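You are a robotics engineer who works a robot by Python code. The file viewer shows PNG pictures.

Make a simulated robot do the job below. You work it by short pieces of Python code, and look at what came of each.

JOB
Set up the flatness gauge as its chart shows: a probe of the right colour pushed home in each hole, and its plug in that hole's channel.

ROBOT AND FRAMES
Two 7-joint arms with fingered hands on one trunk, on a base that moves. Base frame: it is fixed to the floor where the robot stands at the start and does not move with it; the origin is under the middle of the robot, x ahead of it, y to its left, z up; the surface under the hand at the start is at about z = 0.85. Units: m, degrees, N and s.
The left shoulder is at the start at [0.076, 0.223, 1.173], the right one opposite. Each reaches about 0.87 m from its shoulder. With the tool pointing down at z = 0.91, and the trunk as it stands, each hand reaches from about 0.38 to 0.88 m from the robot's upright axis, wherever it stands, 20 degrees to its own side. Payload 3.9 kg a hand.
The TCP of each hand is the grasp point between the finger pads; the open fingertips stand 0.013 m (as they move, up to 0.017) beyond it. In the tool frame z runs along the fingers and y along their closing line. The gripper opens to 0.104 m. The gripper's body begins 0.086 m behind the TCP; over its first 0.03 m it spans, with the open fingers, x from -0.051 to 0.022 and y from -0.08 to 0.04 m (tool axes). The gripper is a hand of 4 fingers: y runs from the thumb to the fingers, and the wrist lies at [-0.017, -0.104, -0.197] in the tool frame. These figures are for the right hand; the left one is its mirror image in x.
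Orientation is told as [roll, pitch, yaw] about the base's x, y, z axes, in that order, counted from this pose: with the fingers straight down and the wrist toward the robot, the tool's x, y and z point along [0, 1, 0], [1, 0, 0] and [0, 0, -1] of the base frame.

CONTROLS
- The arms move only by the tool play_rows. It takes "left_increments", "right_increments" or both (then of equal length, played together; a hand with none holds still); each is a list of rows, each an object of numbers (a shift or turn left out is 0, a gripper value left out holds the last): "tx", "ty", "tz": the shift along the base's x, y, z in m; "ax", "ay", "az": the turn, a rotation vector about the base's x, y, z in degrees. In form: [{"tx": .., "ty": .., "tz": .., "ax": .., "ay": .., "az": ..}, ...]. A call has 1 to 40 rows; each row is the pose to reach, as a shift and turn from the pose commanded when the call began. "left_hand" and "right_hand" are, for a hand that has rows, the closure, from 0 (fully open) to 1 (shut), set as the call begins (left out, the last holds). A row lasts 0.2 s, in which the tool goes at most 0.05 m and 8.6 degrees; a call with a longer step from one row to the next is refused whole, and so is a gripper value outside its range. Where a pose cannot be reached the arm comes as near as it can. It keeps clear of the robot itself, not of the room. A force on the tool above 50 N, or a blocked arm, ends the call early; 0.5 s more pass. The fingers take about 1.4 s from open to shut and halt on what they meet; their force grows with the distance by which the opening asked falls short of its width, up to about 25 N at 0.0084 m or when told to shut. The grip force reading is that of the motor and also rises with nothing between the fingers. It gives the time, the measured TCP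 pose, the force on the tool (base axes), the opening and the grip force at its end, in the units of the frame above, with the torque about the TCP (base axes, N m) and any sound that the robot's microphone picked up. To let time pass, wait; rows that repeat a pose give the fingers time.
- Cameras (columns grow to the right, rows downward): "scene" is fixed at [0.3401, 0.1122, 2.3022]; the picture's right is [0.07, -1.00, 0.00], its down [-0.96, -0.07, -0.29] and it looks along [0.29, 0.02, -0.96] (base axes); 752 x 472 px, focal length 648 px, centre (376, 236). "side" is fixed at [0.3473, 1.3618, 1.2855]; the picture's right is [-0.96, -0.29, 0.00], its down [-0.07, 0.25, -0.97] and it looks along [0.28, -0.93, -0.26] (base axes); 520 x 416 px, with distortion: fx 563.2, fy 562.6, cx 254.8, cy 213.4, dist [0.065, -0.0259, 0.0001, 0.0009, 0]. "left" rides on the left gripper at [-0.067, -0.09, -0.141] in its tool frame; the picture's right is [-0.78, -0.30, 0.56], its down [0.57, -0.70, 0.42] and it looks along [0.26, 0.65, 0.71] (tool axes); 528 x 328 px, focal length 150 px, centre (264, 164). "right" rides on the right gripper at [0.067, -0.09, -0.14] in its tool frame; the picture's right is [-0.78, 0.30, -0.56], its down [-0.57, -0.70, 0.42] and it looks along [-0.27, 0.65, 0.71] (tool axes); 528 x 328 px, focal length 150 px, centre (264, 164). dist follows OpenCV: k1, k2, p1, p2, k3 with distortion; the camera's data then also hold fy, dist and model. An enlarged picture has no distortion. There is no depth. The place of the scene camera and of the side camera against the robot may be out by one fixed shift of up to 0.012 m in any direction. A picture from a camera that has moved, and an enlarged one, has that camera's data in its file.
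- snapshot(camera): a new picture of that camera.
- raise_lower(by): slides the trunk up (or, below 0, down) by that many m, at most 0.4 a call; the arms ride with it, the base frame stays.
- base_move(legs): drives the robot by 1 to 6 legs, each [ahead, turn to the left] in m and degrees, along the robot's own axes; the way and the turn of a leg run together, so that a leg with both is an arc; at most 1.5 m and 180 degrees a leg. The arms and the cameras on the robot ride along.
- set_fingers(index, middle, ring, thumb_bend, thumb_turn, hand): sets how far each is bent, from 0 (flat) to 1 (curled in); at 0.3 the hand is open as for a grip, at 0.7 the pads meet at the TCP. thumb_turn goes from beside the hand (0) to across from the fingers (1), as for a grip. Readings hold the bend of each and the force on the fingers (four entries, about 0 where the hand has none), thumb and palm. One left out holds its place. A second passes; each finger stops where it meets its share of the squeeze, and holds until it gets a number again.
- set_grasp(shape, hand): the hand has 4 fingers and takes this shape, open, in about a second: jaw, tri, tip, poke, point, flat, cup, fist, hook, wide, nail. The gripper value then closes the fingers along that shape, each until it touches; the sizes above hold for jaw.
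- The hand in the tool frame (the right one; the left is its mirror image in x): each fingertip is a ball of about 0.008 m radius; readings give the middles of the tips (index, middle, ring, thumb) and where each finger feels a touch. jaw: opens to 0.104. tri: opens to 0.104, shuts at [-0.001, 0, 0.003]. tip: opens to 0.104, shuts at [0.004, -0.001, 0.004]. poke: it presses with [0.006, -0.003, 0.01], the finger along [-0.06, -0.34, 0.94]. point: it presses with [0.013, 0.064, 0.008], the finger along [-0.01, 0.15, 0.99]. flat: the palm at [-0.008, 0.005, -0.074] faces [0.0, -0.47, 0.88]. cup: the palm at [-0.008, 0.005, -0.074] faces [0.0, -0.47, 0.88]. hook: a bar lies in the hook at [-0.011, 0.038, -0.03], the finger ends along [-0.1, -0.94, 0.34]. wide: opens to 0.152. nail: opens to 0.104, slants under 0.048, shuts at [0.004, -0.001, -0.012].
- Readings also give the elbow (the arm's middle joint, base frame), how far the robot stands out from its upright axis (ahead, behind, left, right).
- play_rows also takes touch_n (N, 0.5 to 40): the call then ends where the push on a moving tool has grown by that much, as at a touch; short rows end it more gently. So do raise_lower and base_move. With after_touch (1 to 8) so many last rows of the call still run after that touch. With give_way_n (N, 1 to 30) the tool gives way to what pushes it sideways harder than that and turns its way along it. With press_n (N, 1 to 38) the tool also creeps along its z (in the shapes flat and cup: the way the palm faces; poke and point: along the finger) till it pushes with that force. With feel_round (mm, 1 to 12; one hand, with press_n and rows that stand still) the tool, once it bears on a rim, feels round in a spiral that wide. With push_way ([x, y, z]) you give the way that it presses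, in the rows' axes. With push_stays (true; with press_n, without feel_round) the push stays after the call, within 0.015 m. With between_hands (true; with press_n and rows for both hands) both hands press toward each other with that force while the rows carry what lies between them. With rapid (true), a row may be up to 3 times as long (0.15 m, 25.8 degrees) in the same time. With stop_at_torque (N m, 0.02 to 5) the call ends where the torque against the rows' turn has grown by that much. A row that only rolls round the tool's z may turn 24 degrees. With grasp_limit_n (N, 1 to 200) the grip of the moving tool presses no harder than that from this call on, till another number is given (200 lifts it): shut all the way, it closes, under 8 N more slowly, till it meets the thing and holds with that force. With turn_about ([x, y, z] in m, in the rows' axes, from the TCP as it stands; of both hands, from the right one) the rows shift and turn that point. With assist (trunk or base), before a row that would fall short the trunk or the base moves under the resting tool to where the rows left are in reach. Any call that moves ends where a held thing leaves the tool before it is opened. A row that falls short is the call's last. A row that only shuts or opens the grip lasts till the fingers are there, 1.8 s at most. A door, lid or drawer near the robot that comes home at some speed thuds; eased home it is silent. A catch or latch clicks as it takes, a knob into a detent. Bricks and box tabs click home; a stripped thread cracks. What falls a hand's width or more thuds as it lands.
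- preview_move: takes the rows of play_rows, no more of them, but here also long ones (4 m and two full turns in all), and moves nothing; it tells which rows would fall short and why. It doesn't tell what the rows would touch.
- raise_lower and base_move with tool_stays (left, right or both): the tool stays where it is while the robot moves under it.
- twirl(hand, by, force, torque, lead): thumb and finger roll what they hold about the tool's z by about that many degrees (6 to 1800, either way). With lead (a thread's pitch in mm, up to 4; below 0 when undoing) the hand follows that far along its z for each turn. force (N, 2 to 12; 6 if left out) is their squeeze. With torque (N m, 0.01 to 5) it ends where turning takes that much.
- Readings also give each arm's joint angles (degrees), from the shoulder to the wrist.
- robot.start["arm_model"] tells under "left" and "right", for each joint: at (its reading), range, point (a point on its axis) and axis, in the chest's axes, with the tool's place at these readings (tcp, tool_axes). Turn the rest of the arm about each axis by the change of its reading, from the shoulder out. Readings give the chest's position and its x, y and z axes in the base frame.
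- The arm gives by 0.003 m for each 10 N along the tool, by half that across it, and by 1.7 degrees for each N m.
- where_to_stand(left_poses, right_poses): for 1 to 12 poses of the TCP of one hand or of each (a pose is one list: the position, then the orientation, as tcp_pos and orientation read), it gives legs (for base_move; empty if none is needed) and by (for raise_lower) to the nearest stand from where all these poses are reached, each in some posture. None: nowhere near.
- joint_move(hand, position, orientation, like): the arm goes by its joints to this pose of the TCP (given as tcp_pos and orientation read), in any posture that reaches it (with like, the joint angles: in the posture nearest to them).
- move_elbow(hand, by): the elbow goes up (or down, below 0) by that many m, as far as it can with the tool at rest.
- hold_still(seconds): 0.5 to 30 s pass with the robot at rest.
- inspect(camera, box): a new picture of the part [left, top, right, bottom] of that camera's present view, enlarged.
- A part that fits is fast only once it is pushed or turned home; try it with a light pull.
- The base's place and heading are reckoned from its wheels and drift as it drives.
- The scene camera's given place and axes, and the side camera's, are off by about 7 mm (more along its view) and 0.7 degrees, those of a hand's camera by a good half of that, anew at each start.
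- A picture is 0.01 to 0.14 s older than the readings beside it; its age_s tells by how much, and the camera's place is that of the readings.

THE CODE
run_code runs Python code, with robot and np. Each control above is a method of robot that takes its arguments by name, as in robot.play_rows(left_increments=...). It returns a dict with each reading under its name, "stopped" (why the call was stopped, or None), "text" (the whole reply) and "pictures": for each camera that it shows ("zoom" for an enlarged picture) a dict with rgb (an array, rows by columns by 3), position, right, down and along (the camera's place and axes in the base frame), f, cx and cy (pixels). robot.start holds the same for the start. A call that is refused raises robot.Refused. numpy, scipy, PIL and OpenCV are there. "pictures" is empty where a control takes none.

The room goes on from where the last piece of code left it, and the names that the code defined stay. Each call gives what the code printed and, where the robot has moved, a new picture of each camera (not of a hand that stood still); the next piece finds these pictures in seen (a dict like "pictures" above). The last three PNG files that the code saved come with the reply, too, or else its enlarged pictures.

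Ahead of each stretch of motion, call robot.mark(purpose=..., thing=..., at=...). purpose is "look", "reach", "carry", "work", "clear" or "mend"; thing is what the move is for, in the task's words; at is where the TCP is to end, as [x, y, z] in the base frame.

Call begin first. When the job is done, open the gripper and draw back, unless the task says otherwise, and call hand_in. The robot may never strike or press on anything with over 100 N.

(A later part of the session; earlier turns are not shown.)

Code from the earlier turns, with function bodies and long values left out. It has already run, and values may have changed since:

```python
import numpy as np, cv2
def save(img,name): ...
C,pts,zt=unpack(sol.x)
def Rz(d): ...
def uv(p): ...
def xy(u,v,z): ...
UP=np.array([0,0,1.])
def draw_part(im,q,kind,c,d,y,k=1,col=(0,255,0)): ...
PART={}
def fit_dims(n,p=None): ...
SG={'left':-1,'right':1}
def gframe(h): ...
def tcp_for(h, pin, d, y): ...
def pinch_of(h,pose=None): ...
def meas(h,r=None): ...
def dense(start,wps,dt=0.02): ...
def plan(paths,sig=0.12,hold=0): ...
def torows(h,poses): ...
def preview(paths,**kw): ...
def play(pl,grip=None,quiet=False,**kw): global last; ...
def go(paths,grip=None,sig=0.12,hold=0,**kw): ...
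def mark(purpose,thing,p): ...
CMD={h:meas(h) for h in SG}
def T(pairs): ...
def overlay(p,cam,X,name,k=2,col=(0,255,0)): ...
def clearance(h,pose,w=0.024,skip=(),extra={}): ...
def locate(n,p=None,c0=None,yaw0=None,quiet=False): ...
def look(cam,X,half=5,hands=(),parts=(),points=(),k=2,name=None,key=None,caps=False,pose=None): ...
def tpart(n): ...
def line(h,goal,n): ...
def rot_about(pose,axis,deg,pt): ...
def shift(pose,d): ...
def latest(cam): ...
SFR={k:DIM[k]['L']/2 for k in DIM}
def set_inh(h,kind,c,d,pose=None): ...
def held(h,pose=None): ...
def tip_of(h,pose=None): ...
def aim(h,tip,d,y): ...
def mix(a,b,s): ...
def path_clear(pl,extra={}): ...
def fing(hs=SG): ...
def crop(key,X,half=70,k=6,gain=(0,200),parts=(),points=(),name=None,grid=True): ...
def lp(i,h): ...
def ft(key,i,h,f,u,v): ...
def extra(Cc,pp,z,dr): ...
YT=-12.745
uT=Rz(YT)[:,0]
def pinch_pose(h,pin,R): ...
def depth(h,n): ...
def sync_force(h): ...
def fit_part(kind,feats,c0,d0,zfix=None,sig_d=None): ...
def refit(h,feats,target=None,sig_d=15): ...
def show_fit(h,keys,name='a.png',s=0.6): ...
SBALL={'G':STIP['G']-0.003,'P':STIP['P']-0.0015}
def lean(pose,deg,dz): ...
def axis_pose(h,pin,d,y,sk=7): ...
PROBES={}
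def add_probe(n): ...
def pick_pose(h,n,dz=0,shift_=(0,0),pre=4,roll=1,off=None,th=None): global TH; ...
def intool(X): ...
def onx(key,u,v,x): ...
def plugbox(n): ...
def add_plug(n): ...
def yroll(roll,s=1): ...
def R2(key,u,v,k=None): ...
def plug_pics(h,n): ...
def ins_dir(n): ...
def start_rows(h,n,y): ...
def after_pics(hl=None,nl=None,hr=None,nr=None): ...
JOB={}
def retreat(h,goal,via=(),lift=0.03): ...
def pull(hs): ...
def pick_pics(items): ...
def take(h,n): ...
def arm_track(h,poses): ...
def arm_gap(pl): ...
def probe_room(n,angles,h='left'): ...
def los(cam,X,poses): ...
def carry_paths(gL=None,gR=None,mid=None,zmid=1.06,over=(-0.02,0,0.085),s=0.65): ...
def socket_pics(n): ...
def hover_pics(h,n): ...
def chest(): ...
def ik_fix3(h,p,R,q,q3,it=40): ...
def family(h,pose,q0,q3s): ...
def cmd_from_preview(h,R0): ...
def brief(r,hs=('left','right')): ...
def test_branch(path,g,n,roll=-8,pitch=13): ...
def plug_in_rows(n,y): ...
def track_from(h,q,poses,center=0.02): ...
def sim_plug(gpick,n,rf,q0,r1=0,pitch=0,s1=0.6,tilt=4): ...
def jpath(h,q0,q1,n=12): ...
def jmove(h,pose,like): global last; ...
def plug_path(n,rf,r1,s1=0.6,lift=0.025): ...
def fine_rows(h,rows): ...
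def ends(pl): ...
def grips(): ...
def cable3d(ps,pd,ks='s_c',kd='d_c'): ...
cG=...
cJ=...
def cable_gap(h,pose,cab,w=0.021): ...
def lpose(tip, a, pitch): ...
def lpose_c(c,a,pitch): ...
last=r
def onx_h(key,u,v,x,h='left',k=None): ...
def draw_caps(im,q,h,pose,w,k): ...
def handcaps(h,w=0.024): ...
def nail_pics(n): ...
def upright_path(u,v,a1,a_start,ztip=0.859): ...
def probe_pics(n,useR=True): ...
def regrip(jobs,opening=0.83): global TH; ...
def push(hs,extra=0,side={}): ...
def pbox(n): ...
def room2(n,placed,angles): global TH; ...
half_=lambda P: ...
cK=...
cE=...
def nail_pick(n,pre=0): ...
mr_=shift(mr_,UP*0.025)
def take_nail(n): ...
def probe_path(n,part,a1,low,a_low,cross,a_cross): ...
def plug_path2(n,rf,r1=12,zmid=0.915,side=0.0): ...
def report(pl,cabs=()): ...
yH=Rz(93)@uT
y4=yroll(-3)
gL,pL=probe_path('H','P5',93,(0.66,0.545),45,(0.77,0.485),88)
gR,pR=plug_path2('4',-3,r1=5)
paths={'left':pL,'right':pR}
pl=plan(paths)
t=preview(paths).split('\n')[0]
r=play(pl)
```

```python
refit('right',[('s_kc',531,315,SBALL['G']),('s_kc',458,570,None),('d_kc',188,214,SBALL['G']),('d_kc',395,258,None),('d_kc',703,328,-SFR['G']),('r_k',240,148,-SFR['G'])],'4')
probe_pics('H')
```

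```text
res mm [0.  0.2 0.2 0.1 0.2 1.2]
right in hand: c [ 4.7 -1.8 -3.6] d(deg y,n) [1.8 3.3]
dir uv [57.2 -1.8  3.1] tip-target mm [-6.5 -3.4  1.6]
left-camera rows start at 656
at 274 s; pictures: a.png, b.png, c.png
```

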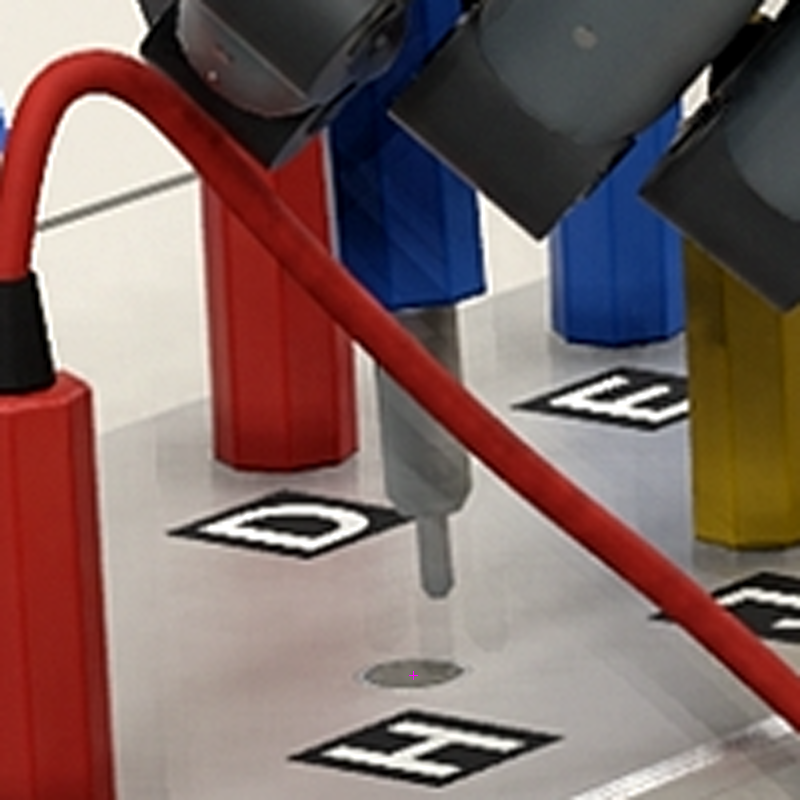

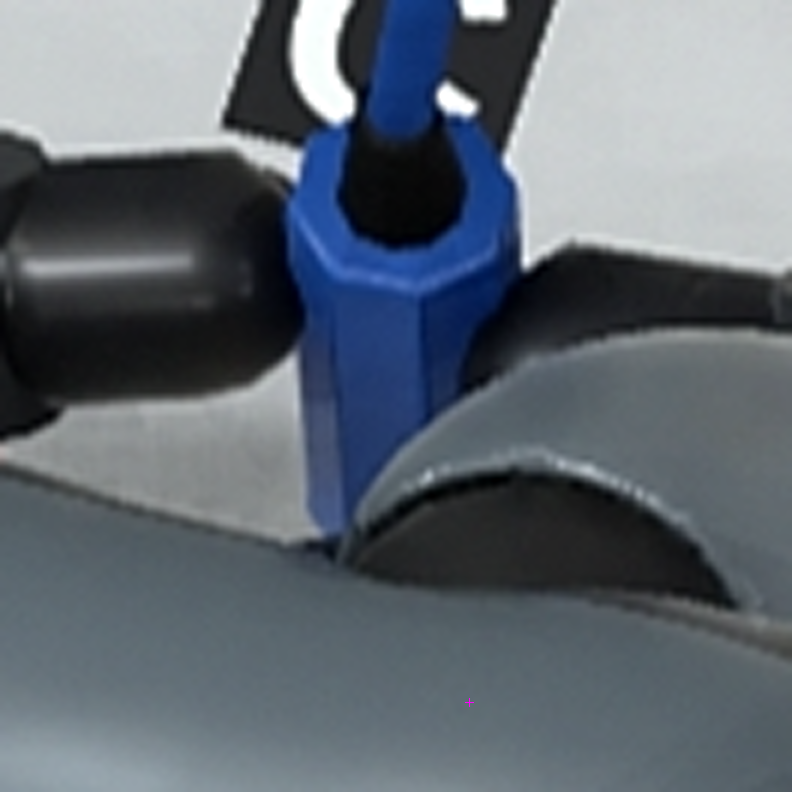

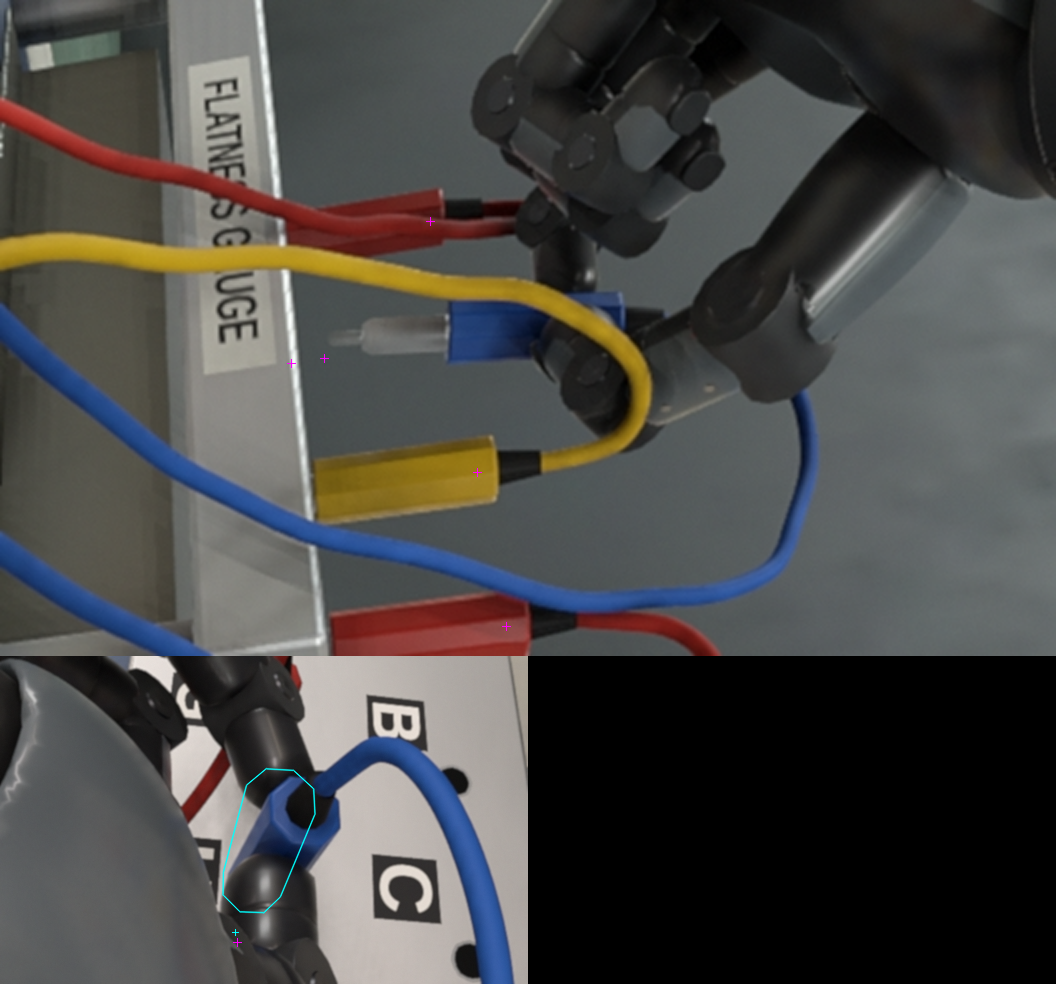

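```python
refit('left',[('d_hc',436,583,SBALL['P']),('d_hc',412,297,SFR['P']),('s_hc',403,192,-SFR['P']),('s_hc',416,500,None),('r_h',319.5,344.5,None),('r_h',432.5,336.5,None),('r_h',607.5,326.5,None),('l_h',308,157,-SFR['P'])],'H')
def start_both(nh,yh,nc,yc):
    g0=aim('left',pts[nh]+UP*0.002,-UP,yh); L=line('left',g0,3)+[g0]+[shift(g0,-UP*s) for s in (0.003,0.006,0.0085,0.011,0.013,0.015,0.016,0.016)]
    return {'left':L,'right':start_rows('right',nc,yc)}
pl=start_both('H',yH,'4',y4); path_clear(pl,PROBES); print(arm_gap(pl)['left'][-1][3])
```

```text
res mm [0.4 0.5 0.1 0.2 0.6 0.1 0.6 1.4]
left in hand: c [ 8.7 -2.5  2.6] d(deg y,n) [ 2.7 -5.4]
dir uv [ -5.5   2.4 -57. ] tip-target mm [-4.   0.6  7.5]
left 12 rows; least clearance {'prG': (6, 'idx', 6), 'prJ': (5, 'tip_ip', 7), 'tip-plate': (-11, '', 8), 'tip-under': (7, '', 10), 'plate': (16, 'mr', 10)}
right 12 rows; least clearance {'pl5': (6, 'ttip', 10), 'rl5': (4, 'ttip', 0), 'tip-box': (-12, '', 10)}
axis gap between arms min 0.298 at row 11 {'left': 'err 0.0000 margin 21', 'right': 'err 0.0000 margin 53'}
[ 34.1302  -1.9837 -11.3907  65.5701 -39.1563 -84.7466 149.1894]
at 274 s; pictures: none, as the robot has not moved
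```

```python
mark('work','blue probe into hole H and its plug into channel 4',pl['left'][-1][0])
r=play(pl,touch_n=5); grips(); after_pics('left','H','right','4')
```

```text
t 277.1 | stop: - | []
  left pinch [0.807  0.4826 0.9722] err [-0.4 -1.3 -0.5] 0.1° F [-0.1  0.5  0.9] w 0.0089 ff [3.7 0.  0.  3.6] q [ 36   7 -24  68 -26 -90 156]
  right pinch [0.7414 0.1548 0.8932] err [-1.  -1.7 -0.5] 0.2° F [-1.9 -0.4 -0.5] w 0.0065 ff [3.2 0.  0.  3.4] q [ 36  52 -66  87 -10   1  26]
left w 0.0089 [3.7 3.6] contacts d,y,n [2.4 4.4 3.2] [ 0.1 -8.4  1.9]
right w 0.0065 [3.2 3.4] contacts d,y,n [-0.   6.3 -2.7] [-0.1 -7.1 -1.6]
at 277 s; pictures: scene, right, left, side, a.png
```

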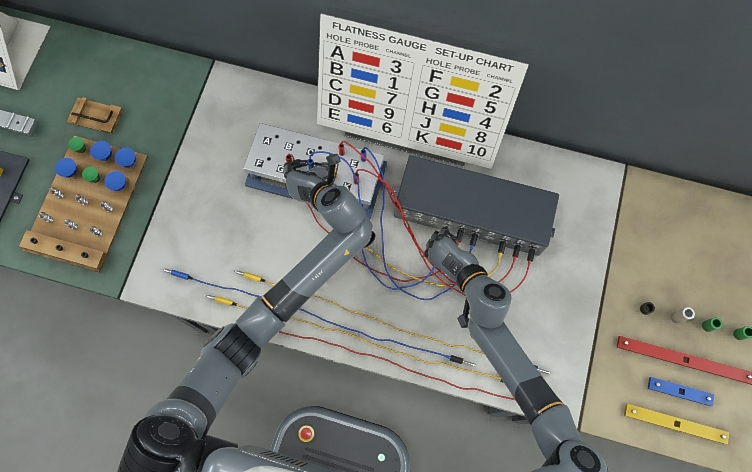

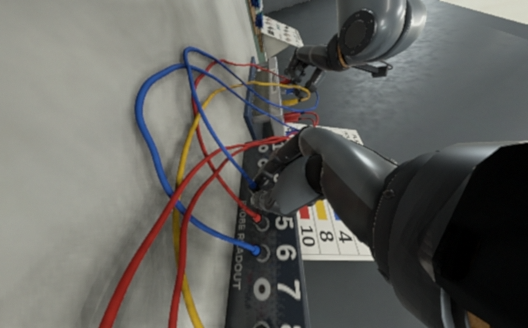

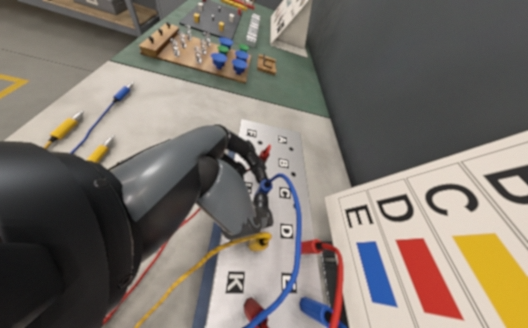

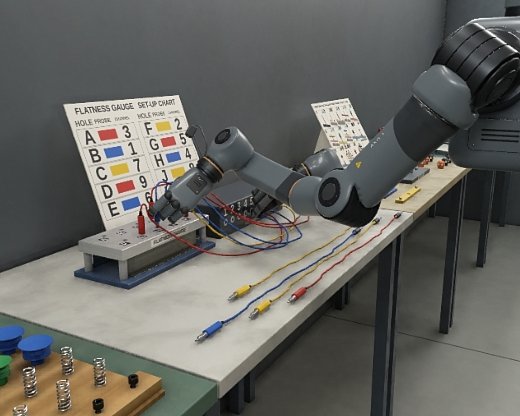

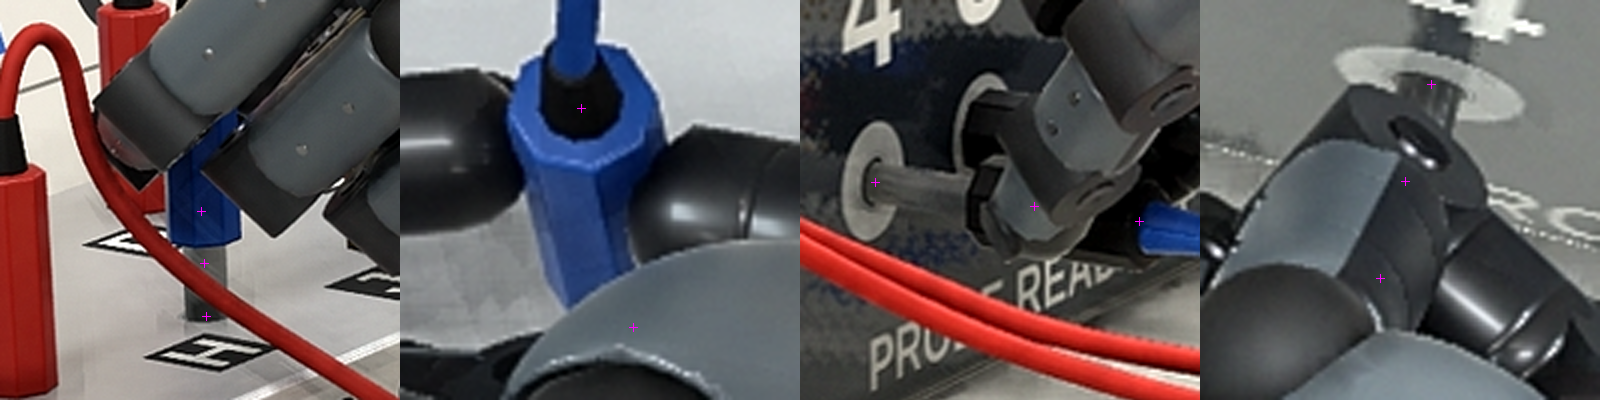

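```python
mark('work','push the blue probe home in H and its plug home in channel 4',CMD['left'][0]-UP*0.015)
r=regrip({'left':('H',yH,xy(-0.0005,0.0018,0)),'right':('4',y4,xy(0,0.0012,-0.0003))},opening=0.845); grips(); print(JOB); after_pics('left','H','right','4')
im=look('right',[pts['H']+UP*0.03],10,key='r_h',k=1); save(crop('r_h',pts['H']+UP*0.03,130,3,(5,200)),'b.png')
```

```text
t 281.3 | stop: - | []
  left pinch [0.8103 0.4844 0.9746] err [-0.1  1.5  0.5] 0.4° F [-0.2  1.5  1.8] w 0.0079 ff [14.7  0.1  0.  13. ] q [ 42   6 -18  63 -17 -96 145]
  right pinch [0.7387 0.1539 0.8887] err [-0.8 -2.1 -0.7] 0.1° F [-0.9 -0.7  0.2] w 0.0057 ff [15.3  0.1  0.1 15.9] q [ 28  48 -58  89 -16  -5  23]
left w 0.0079 [14.7 13. ] contacts d,y,n [7.6 5.8 2.2] [ 1.4 -8.5  1.4]
right w 0.0057 [15.3 15.9] contacts d,y,n [ 0.5  6.5 -0.1] [ 0.9 -6.9  1.7]
{'left': {'n': 'H', 'd': array([-0., -0., -1.]), 'gap': np.float64(0.014999999999999989), 'kind': 'P'}, 'right': {'n': '4', 'd': array([ 0.9754, -0.2206, -0.    ]), 'gap': np.float64(0.017500000000000022), 'kind': 'G'}}
at 281 s; pictures: scene, right, left, side, a.png, b.png
```

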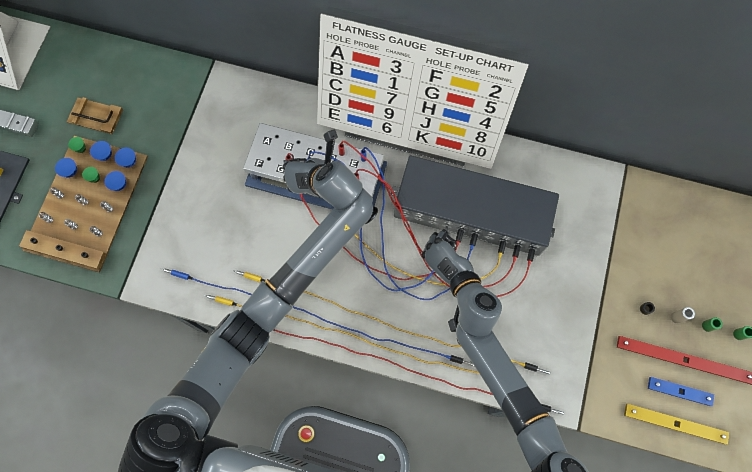

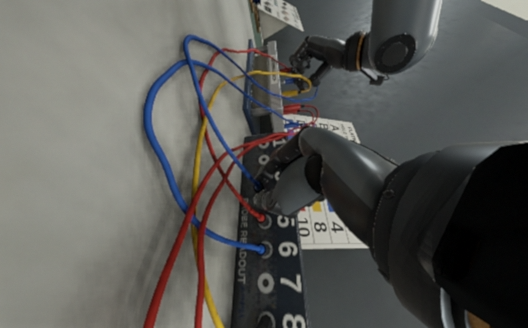

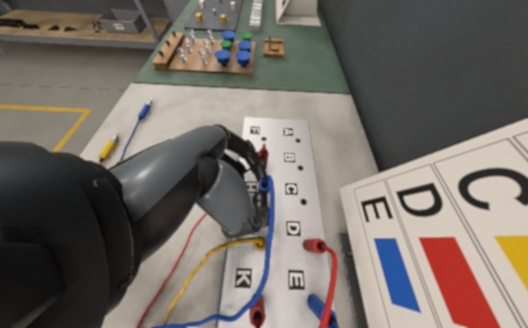

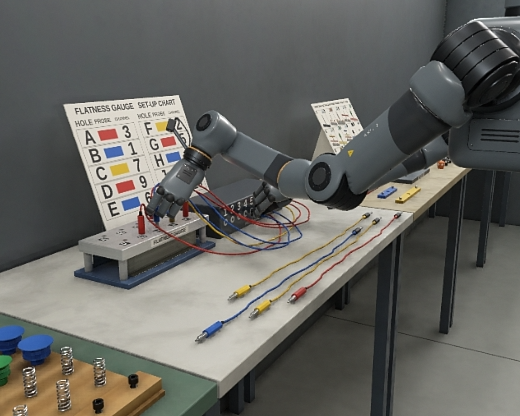

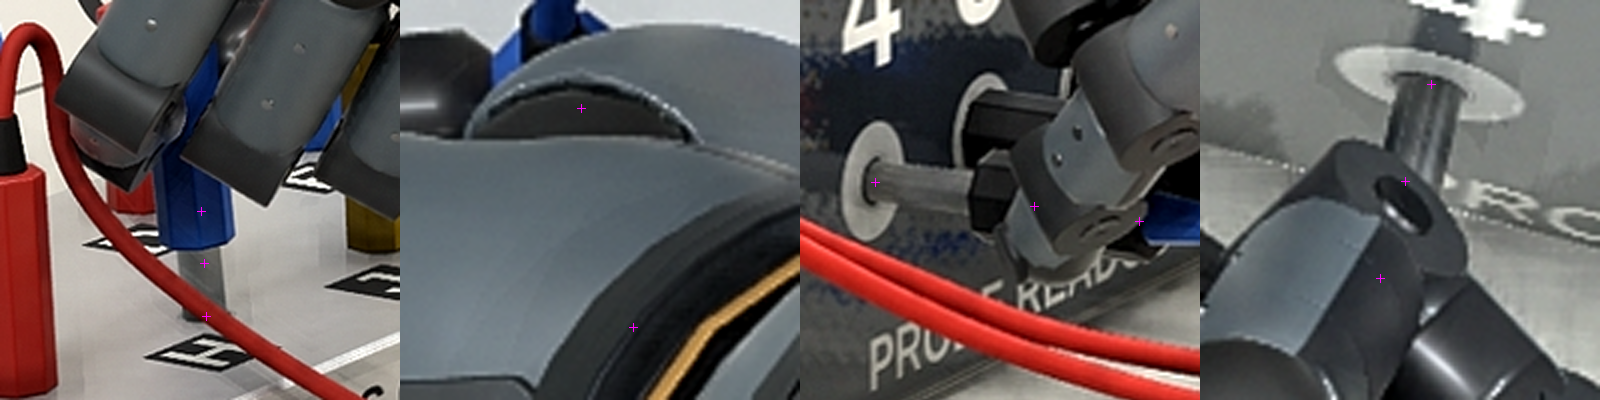

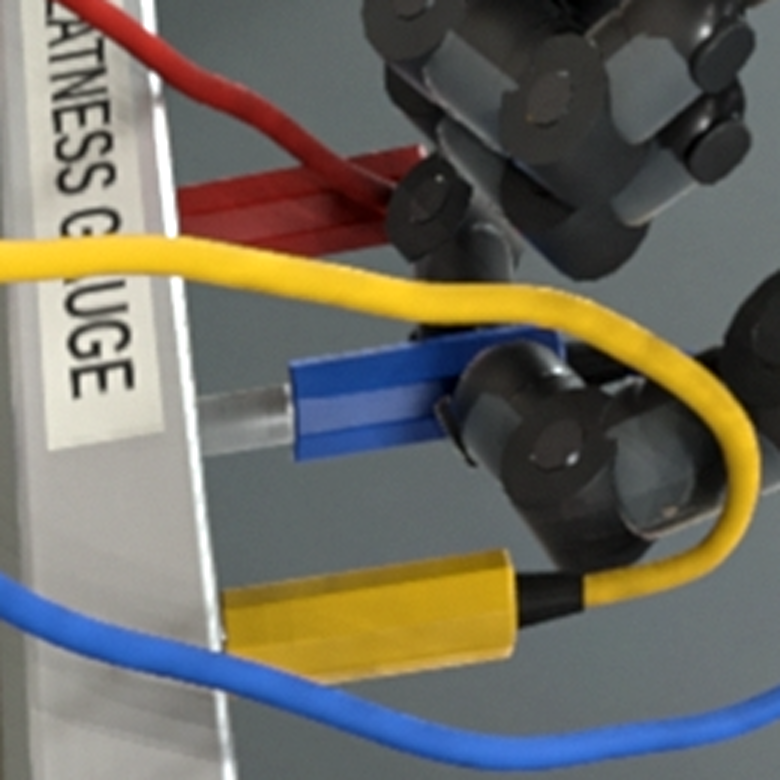

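```python
JOB['left']['gap']=0.0142
r=push(['left','right'],side={'left':xy(-0.0028,-0.0018,0),'right':xy(0,0.0007,0.0004)}); grips(); after_pics('left','H','right','4')
im=look('right',[pts['H']+UP*0.03],10,key='r_h',k=1); save(crop('r_h',pts['H']+UP*0.03,130,3,(5,200)),'b.png')
```

```text
t 283.9 | stop: - | ['heard: snap']
  left pinch [0.8059 0.4825 0.9599] err [-1.6  1.4  7.5] 0.7° F [-0.5  4.1  8.6] w 0.0084 ff [18.2  0.   0.  14.4] q [ 41   5 -18  61 -18 -94 146]
  right pinch [0.7606 0.1573 0.8912] err [-6.3  0.6  1.4] 0.4° F [-11.9  -1.7  -0.3] w 0.0052 ff [16.6  0.1  0.  18.2] q [ 32  46 -60  83 -13  -3  23]
left w 0.0084 [18.2 14.4] contacts d,y,n [6.8 5.3 3.2] [ 1.9 -8.1  3.5]
right w 0.0052 [16.6 18.2] contacts d,y,n [-0.1  6.1  0.4] [-1.  -8.9  0.2]
at 284 s; pictures: scene, right, left, side, a.png, b.png
```

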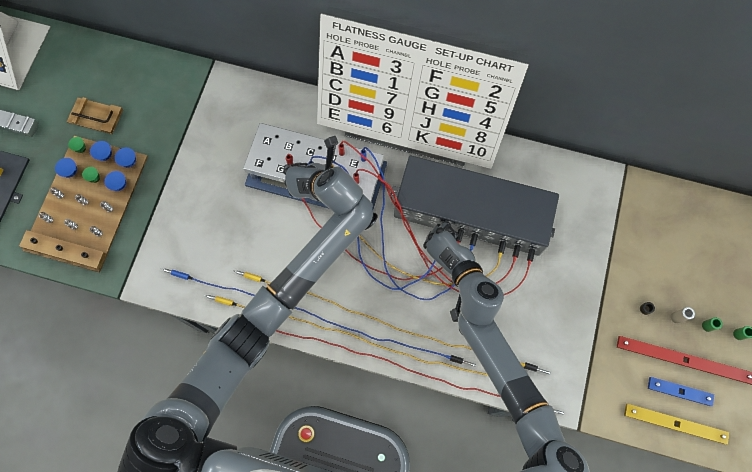

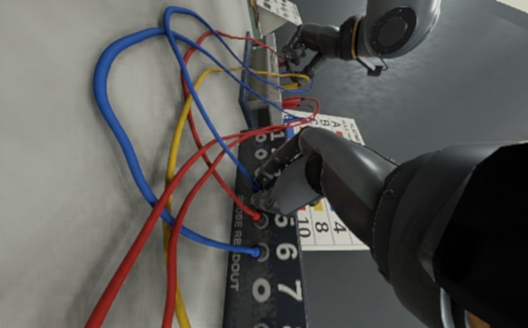

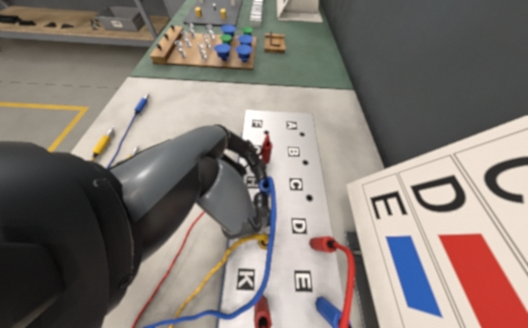

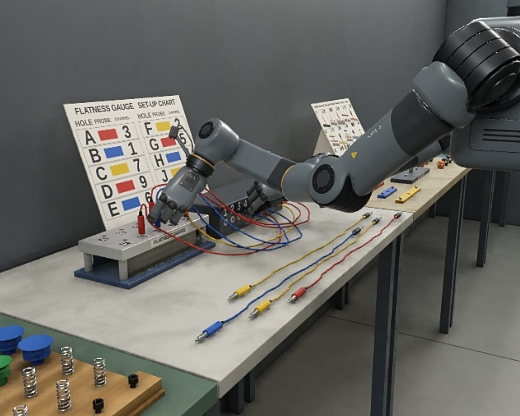

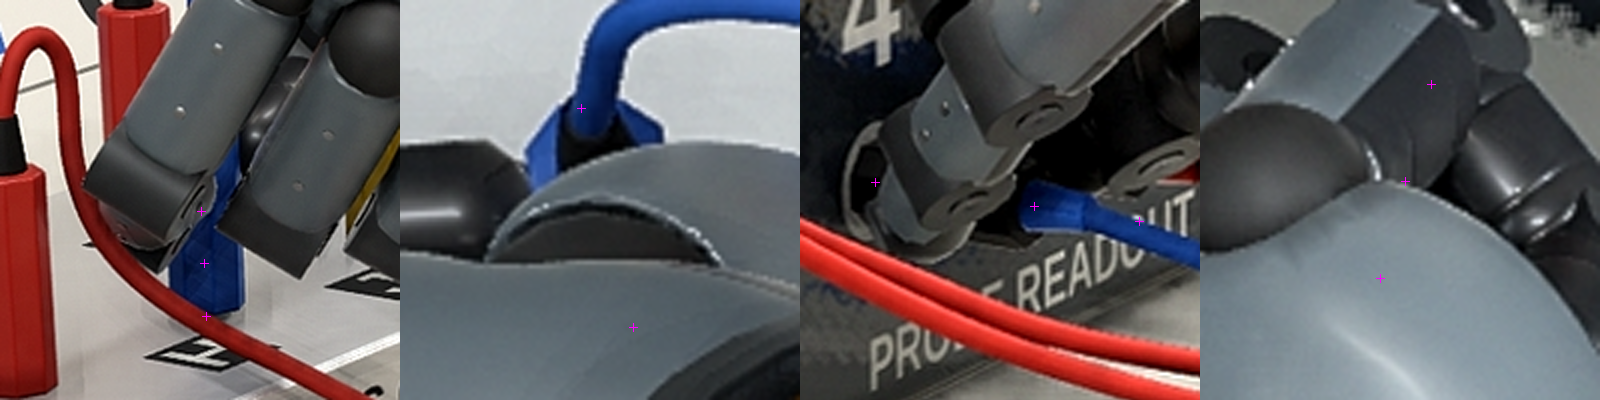

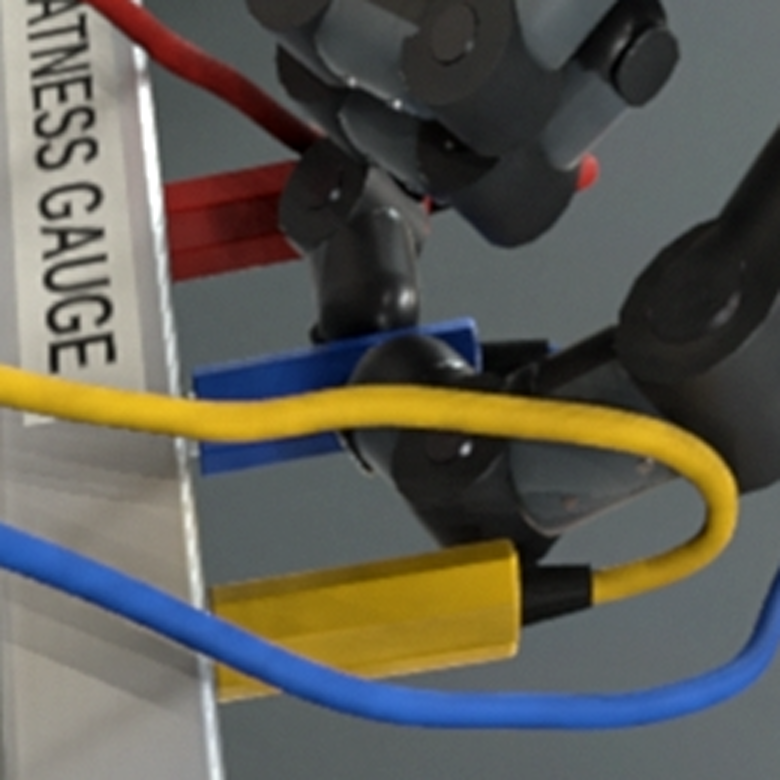

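```python
J=JOB['right']; tot=J['over']+0.0012
pl={'left':[shift(CMD['left'],xy(0.0004,0.0014,-z)) for z in (0.0005,0.002,0.0035,0.005,0.005,0.005)],'right':[shift(CMD['right'],-uT*x) for x in (0,0,tot*0.5,tot*0.9,tot,tot)]}
r=play(pl); JOB['left']['over']+=0.0035; grips(); after_pics('left','H','right','4')
im=look('right',[pts['H']+UP*0.03],10,key='r_h',k=1); save(crop('r_h',pts['H']+UP*0.03,130,3,(5,200)),'b.png')
```

```text
t 285.2 | stop: - | ['heard: snap']
  left pinch [0.8078 0.4833 0.9559] err [-0.1  0.8  8.5] 0.8° F [-2.9  2.8 14.9] w 0.0099 ff [19.3  0.   0.1 17.1] q [ 41   5 -18  61 -18 -94 147]
  right pinch [0.7585 0.1554 0.8901] err [ 2.7 -1.3  0.3] 0.4° F [6.5 0.6 0.2] w 0.0039 ff [15.3  0.   0.  15.2] q [ 31  46 -59  84 -14  -4  23]
left w 0.0099 [19.3 17.1] contacts d,y,n [5.8 4.3 2.3] [ 2.  -8.8  2.7]
right w 0.0039 [15.3 15.2] contacts d,y,n [ 0.   5.7 -0.2] [ 0.5 -7.2  1.2]
at 285 s; pictures: scene, left, side, a.png, b.png
```

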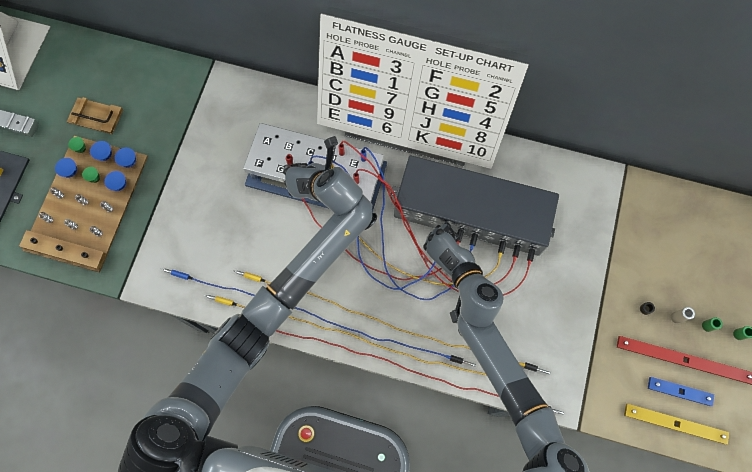

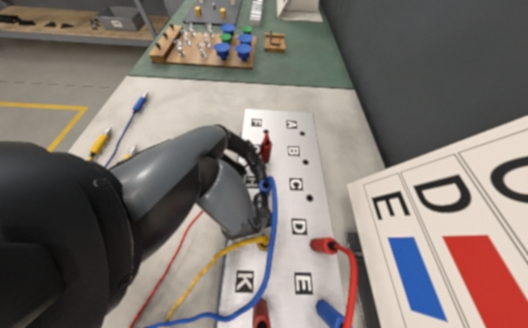

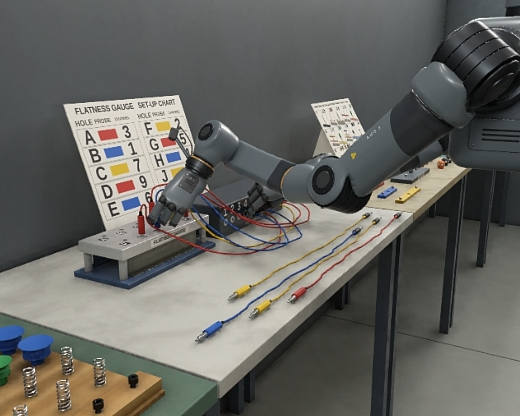

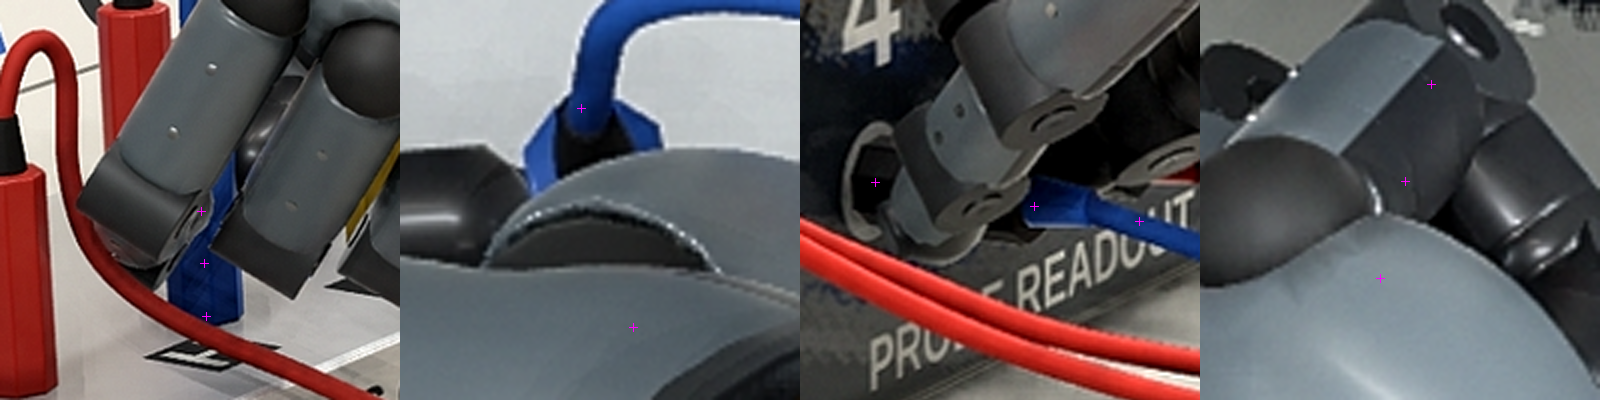

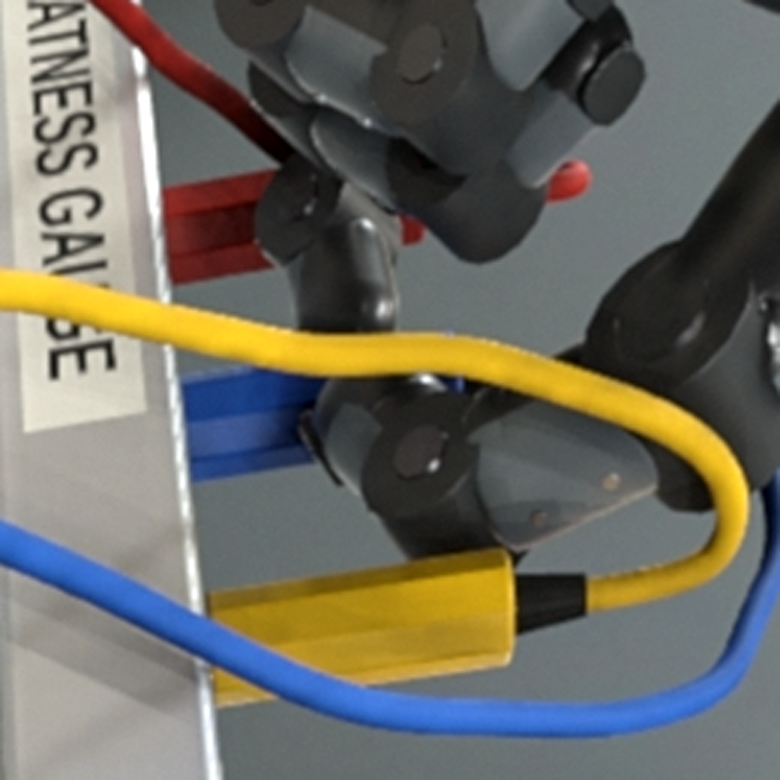

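```python
JOB['left']['over']=0.0095
r=pull(['left']); add_probe('H'); add_plug('4'); after_pics('left','H','right','4')
ims=[locate(n) for n in ('P6','G6','P7','P8')]; save(np.hstack(ims),'b.png')
save(look('scene',[xy(0.55,0.3,0.86)],30,k=1),'c.png') if False else None
```

```text
t 286.1 | stop: - | []
  left pinch [0.8069 0.4849 0.9574] err [-1.3  2.3 -5.6] 0.6° F [-3.2  1.6  0. ] w 0.0069 ff [14.   0.1  0.  11.4] q [ 41   5 -18  62 -18 -95 145]
P6 uv [0.5525 0.5504 0.8561] rel yaw 87.6 res 0.12
G6 uv [ 0.5262 -0.1     0.8563] rel yaw -92.3 res 0.23
P7 uv [0.5126 0.7109 0.8561] rel yaw 88.6 res 0.17
P8 uv [0.4827 0.5942 0.8561] rel yaw 90.1 res 0.21
at 286 s; pictures: scene, left, side, a.png, b.png
```

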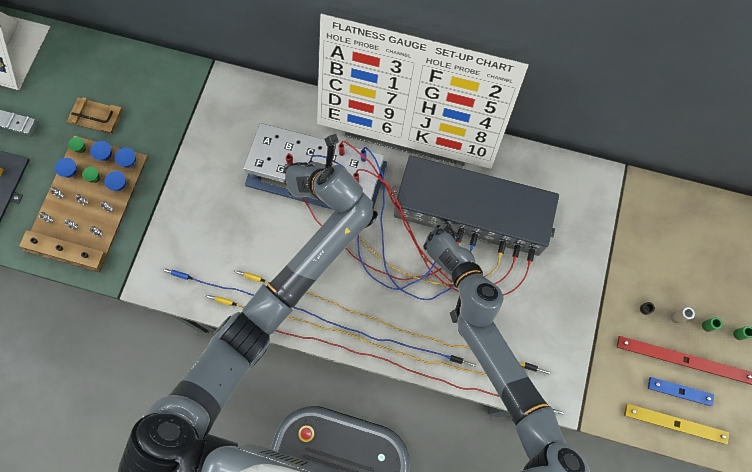

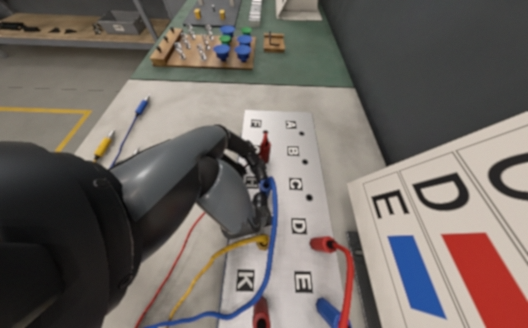

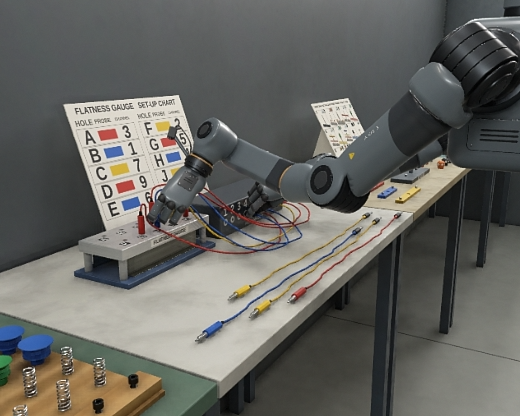

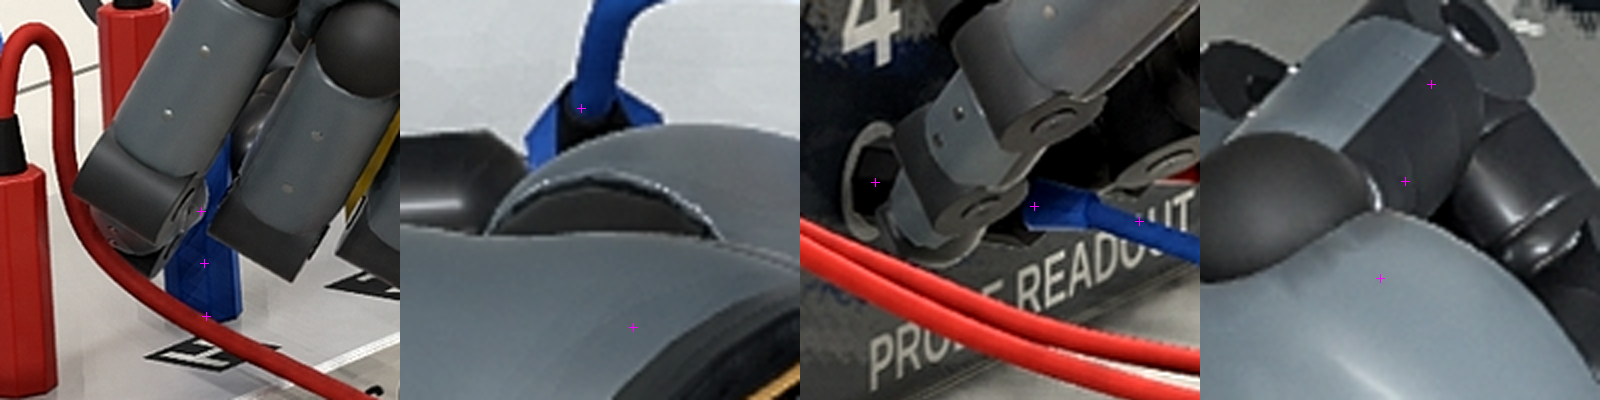

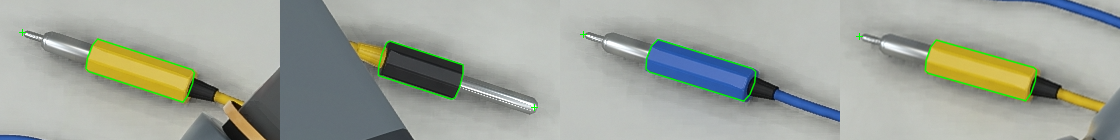

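```python
def retreat(h,goal,via=(),lift=0.03):
    J=JOB[h]; a=shift(CMD[h],J['d']*(0.002 if J['kind']=='G' else 0.004)); _,d,y=pinch_of(h,a); nrm=np.cross(J['d'],y)*(1 if h=='right' else -1)
    out=shift(a,nrm*0.024-J['d']*0.018) if J['kind']=='G' else shift(a,nrm*0.022+UP*0.032)
    return [a+(0.005 if J['kind']=='G' else 0.009,),out+(0.08,)]+list(via)+[shift(goal,UP*lift),shift(goal,UP*0.012)+(0.08,),goal+(0.03,)]
def reach_paths(nP,nG,lv1,lv2,dzR=0.0003,r1=0):
    gL=nail_pick(nP); gR=pick_pose('right',nG,pre=2,dz=dzR)
    m=mix(CMD['left'],gL,0.3); m=(xy(*lv1),m[1]); m2=mix(CMD['left'],gL,0.8); m2=(xy(*lv2),m2[1])
    o=retreat('left',gL)[1]
    pL=retreat('left',gL,via=[shift(o[:2],(o[0]-CMD['left'][0])*0.7+UP*0.01)+(0.13,),m+(0.2,42),m2+(0.2,42)])
    mr_=mix(CMD['right'],gR,0.5); mr_=(np.r_[mr_[0][:2],0.94],mr_[1])
    if r1: o_,d_,y_=pinch_of('right',mr_); mr_=rot_about(mr_,d_,-r1,o_)
    pR=retreat('right',gR,via=[mr_+(0.17,34)])
    return gL,gR,{'left':pL,'right':pR}
def report_reach(paths,cabs=()):
    pl=plan(paths); path_clear(pl,PROBES); tr=arm_gap(pl)
    T_=track_from('right',last['right_joint angles'],fine_rows('right',pl['right']),0.0); print(np.round(T_[::8]).astype(int),np.round(T_[-1]).astype(int))
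    T_=track_from('left',last['left_joint angles'],fine_rows('left',pl['left']),0.0); print('left min q6',T_[:,5].min().round(),np.round(T_[-1]).astype(int))
    for h in SG:
        for nm,cb in cabs: print(h,nm,min(cable_gap(h,ps,cb,0.018) for ps in pl[h]),end='; ')
    print(preview(paths).split('\n')[0]); return pl
gL,gR,paths=reach_paths('P6','G6',(0.70,0.50,1.03),(0.59,0.535,0.95))
pl=report_reach(paths,[('K',cK)])
```

```text
left 27 rows; least clearance {'plate': (15, 'mr', 2), 'prG': (6, 'idx', 0), 'prJ': (4, 'tip_ip', 0), 'prH': (0, 'ttip', 0), 'table': (-1, 'tip_ip', 26)}
right 27 rows; least clearance {'box': (12, 'itip', 1), 'pl5': (2, 'ttip', 3), 'rl5': (5, 'thumb', 0), 'pl4': (0, 'ttip', 0), 'rl4': (3, 'ttip', 0), 'table': (10, 'idip', 26)}
axis gap between arms min 0.311 at row 2 {'left': 'err 0.0000 margin 9', 'right': 'err 0.0000 margin 26'}
[[ 31  46 -59  86 -14  -4  23   0]
 [ 31  48 -60  88 -14  -5  24   0]
 [ 21  53 -54 103 -18 -23  29   0]
 [ 10  54 -47 115 -25 -47  35   0]
 [  1  51 -44 119 -31 -68  42   0]
 [ -5  47 -41 117 -35 -85  49   0]
 [ -7  44 -40 111 -37 -87  54   0]] [ -7  44 -41 110 -37 -87  55   0]
left min q6 -115.0 [  7  44 -59 106 -35 -96  64   0]
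left K (128, 'wrist'); right K (28, 'idx'); every row is in reach
at 286 s; pictures: scene, side
```

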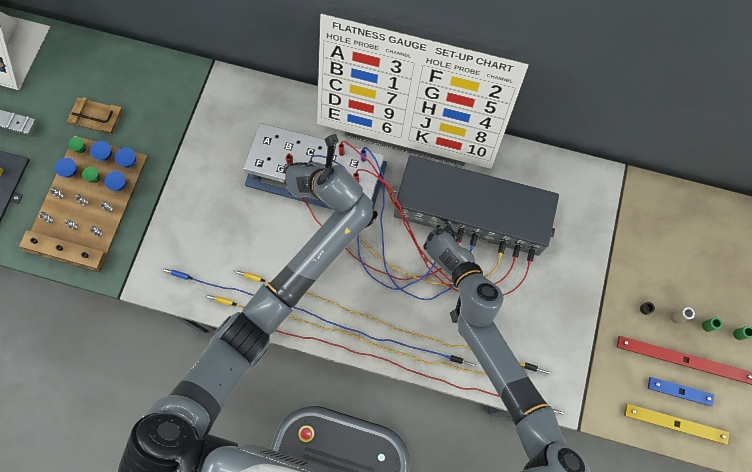

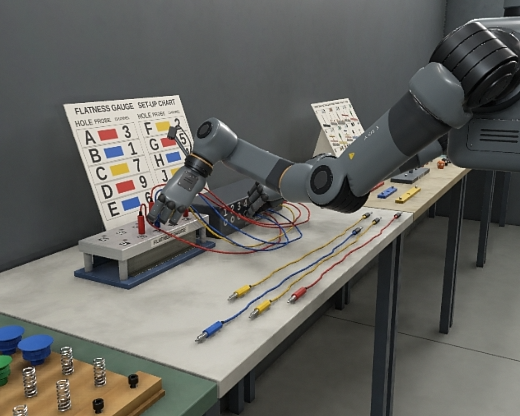

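```python
def run_reach(paths,thing,gL,narrow={'left':0.845,'right':0.845},wide={'left':0.81,'right':0.805},k=2):
    mark('clear','seated probe and plug',paths['left'][k-1][0])
    p1={h:[w if i else w[:2]+(0.008 if h=='left' else 0.004,) for i,w in enumerate(paths[h][:k])] for h in paths}
    r=play(plan(p1,sig=0.06),narrow,quiet=True)
    if r['stopped']: brief(r); return r
    mark('reach',thing,gL[0]); return play(plan({h:paths[h][k:] for h in paths}),wide)
gL,gR,paths=reach_paths('P6','G6',(0.70,0.51,1.0),(0.60,0.54,0.925))
pl=report_reach(paths,[('G',cG)])
r=run_reach(paths,'yellow probe for hole C and its plug',gL); pick_pics([('left','P6'),('right','G6')]); fing()
```

```text
left 27 rows; least clearance {'plate': (15, 'mr', 2), 'prG': (6, 'idx', 0), 'prJ': (4, 'tip_ip', 0), 'prH': (0, 'ttip', 0), 'table': (-1, 'tip_ip', 26)}
right 27 rows; least clearance {'box': (12, 'itip', 1), 'pl5': (2, 'ttip', 3), 'rl5': (5, 'thumb', 0), 'pl4': (0, 'ttip', 0), 'rl4': (3, 'ttip', 0), 'table': (10, 'idip', 26)}
axis gap between arms min 0.311 at row 2 {'left': 'err 0.0000 margin 11', 'right': 'err 0.0000 margin 26'}
[[ 31  46 -59  86 -14  -4  23   0]
 [ 31  48 -60  88 -14  -5  24   0]
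 [ 21  53 -54 103 -18 -23  29   0]
 [ 10  54 -47 115 -25 -47  35   0]
 [  1  51 -44 119 -31 -68  42   0]
 [ -5  47 -41 117 -35 -85  49   0]
 [ -7  44 -40 111 -37 -87  54   0]] [ -7  44 -41 110 -37 -87  55   0]
left min q6 -114.0 [ 12  47 -64 108 -30 -98  68   0]
left G (2, 'mr'); right G (163, 'idx'); every row is in reach
t 294.5 | stop: - | []
  left pinch [0.5511 0.5425 0.8605] err [-1.   0.   2.2] 0.3° F [-0.1 -1.   5.6] w 0.0191 ff [0.  0.1 0.  0. ] q [ 11  47 -63 108 -30 -98  67]
  right pinch [ 0.526  -0.0969  0.8587] err [-0.3  0.1 -0.6] 0.4° F [ 0.2 -0.8  2.8] w 0.0177 ff [0.  0.  0.1 2.6] q [ -7  44 -41 110 -37 -86  54]
left [[-0.0087, 0.016, -0.0123], [0.0008, -0.0184, -0.0127]] touch None [0.0, 0.1, 0.0, 0.0, 0.0, 0.0] [0.72, 0.93, 0.95, 0.5, 1.0]
right [[0.0075, 0.0176, 0.0051], [-0.001, -0.0174, 0.0031]] touch [None, None, None, [0.0012, -0.0218, 0.0136]] [0.0, 0.0, 0.1, 0.0, 2.6, 0.0] [0.62, 0.93, 0.95, 0.62, 1.0]
at 294 s; pictures: scene, right, left, side, a.png
```

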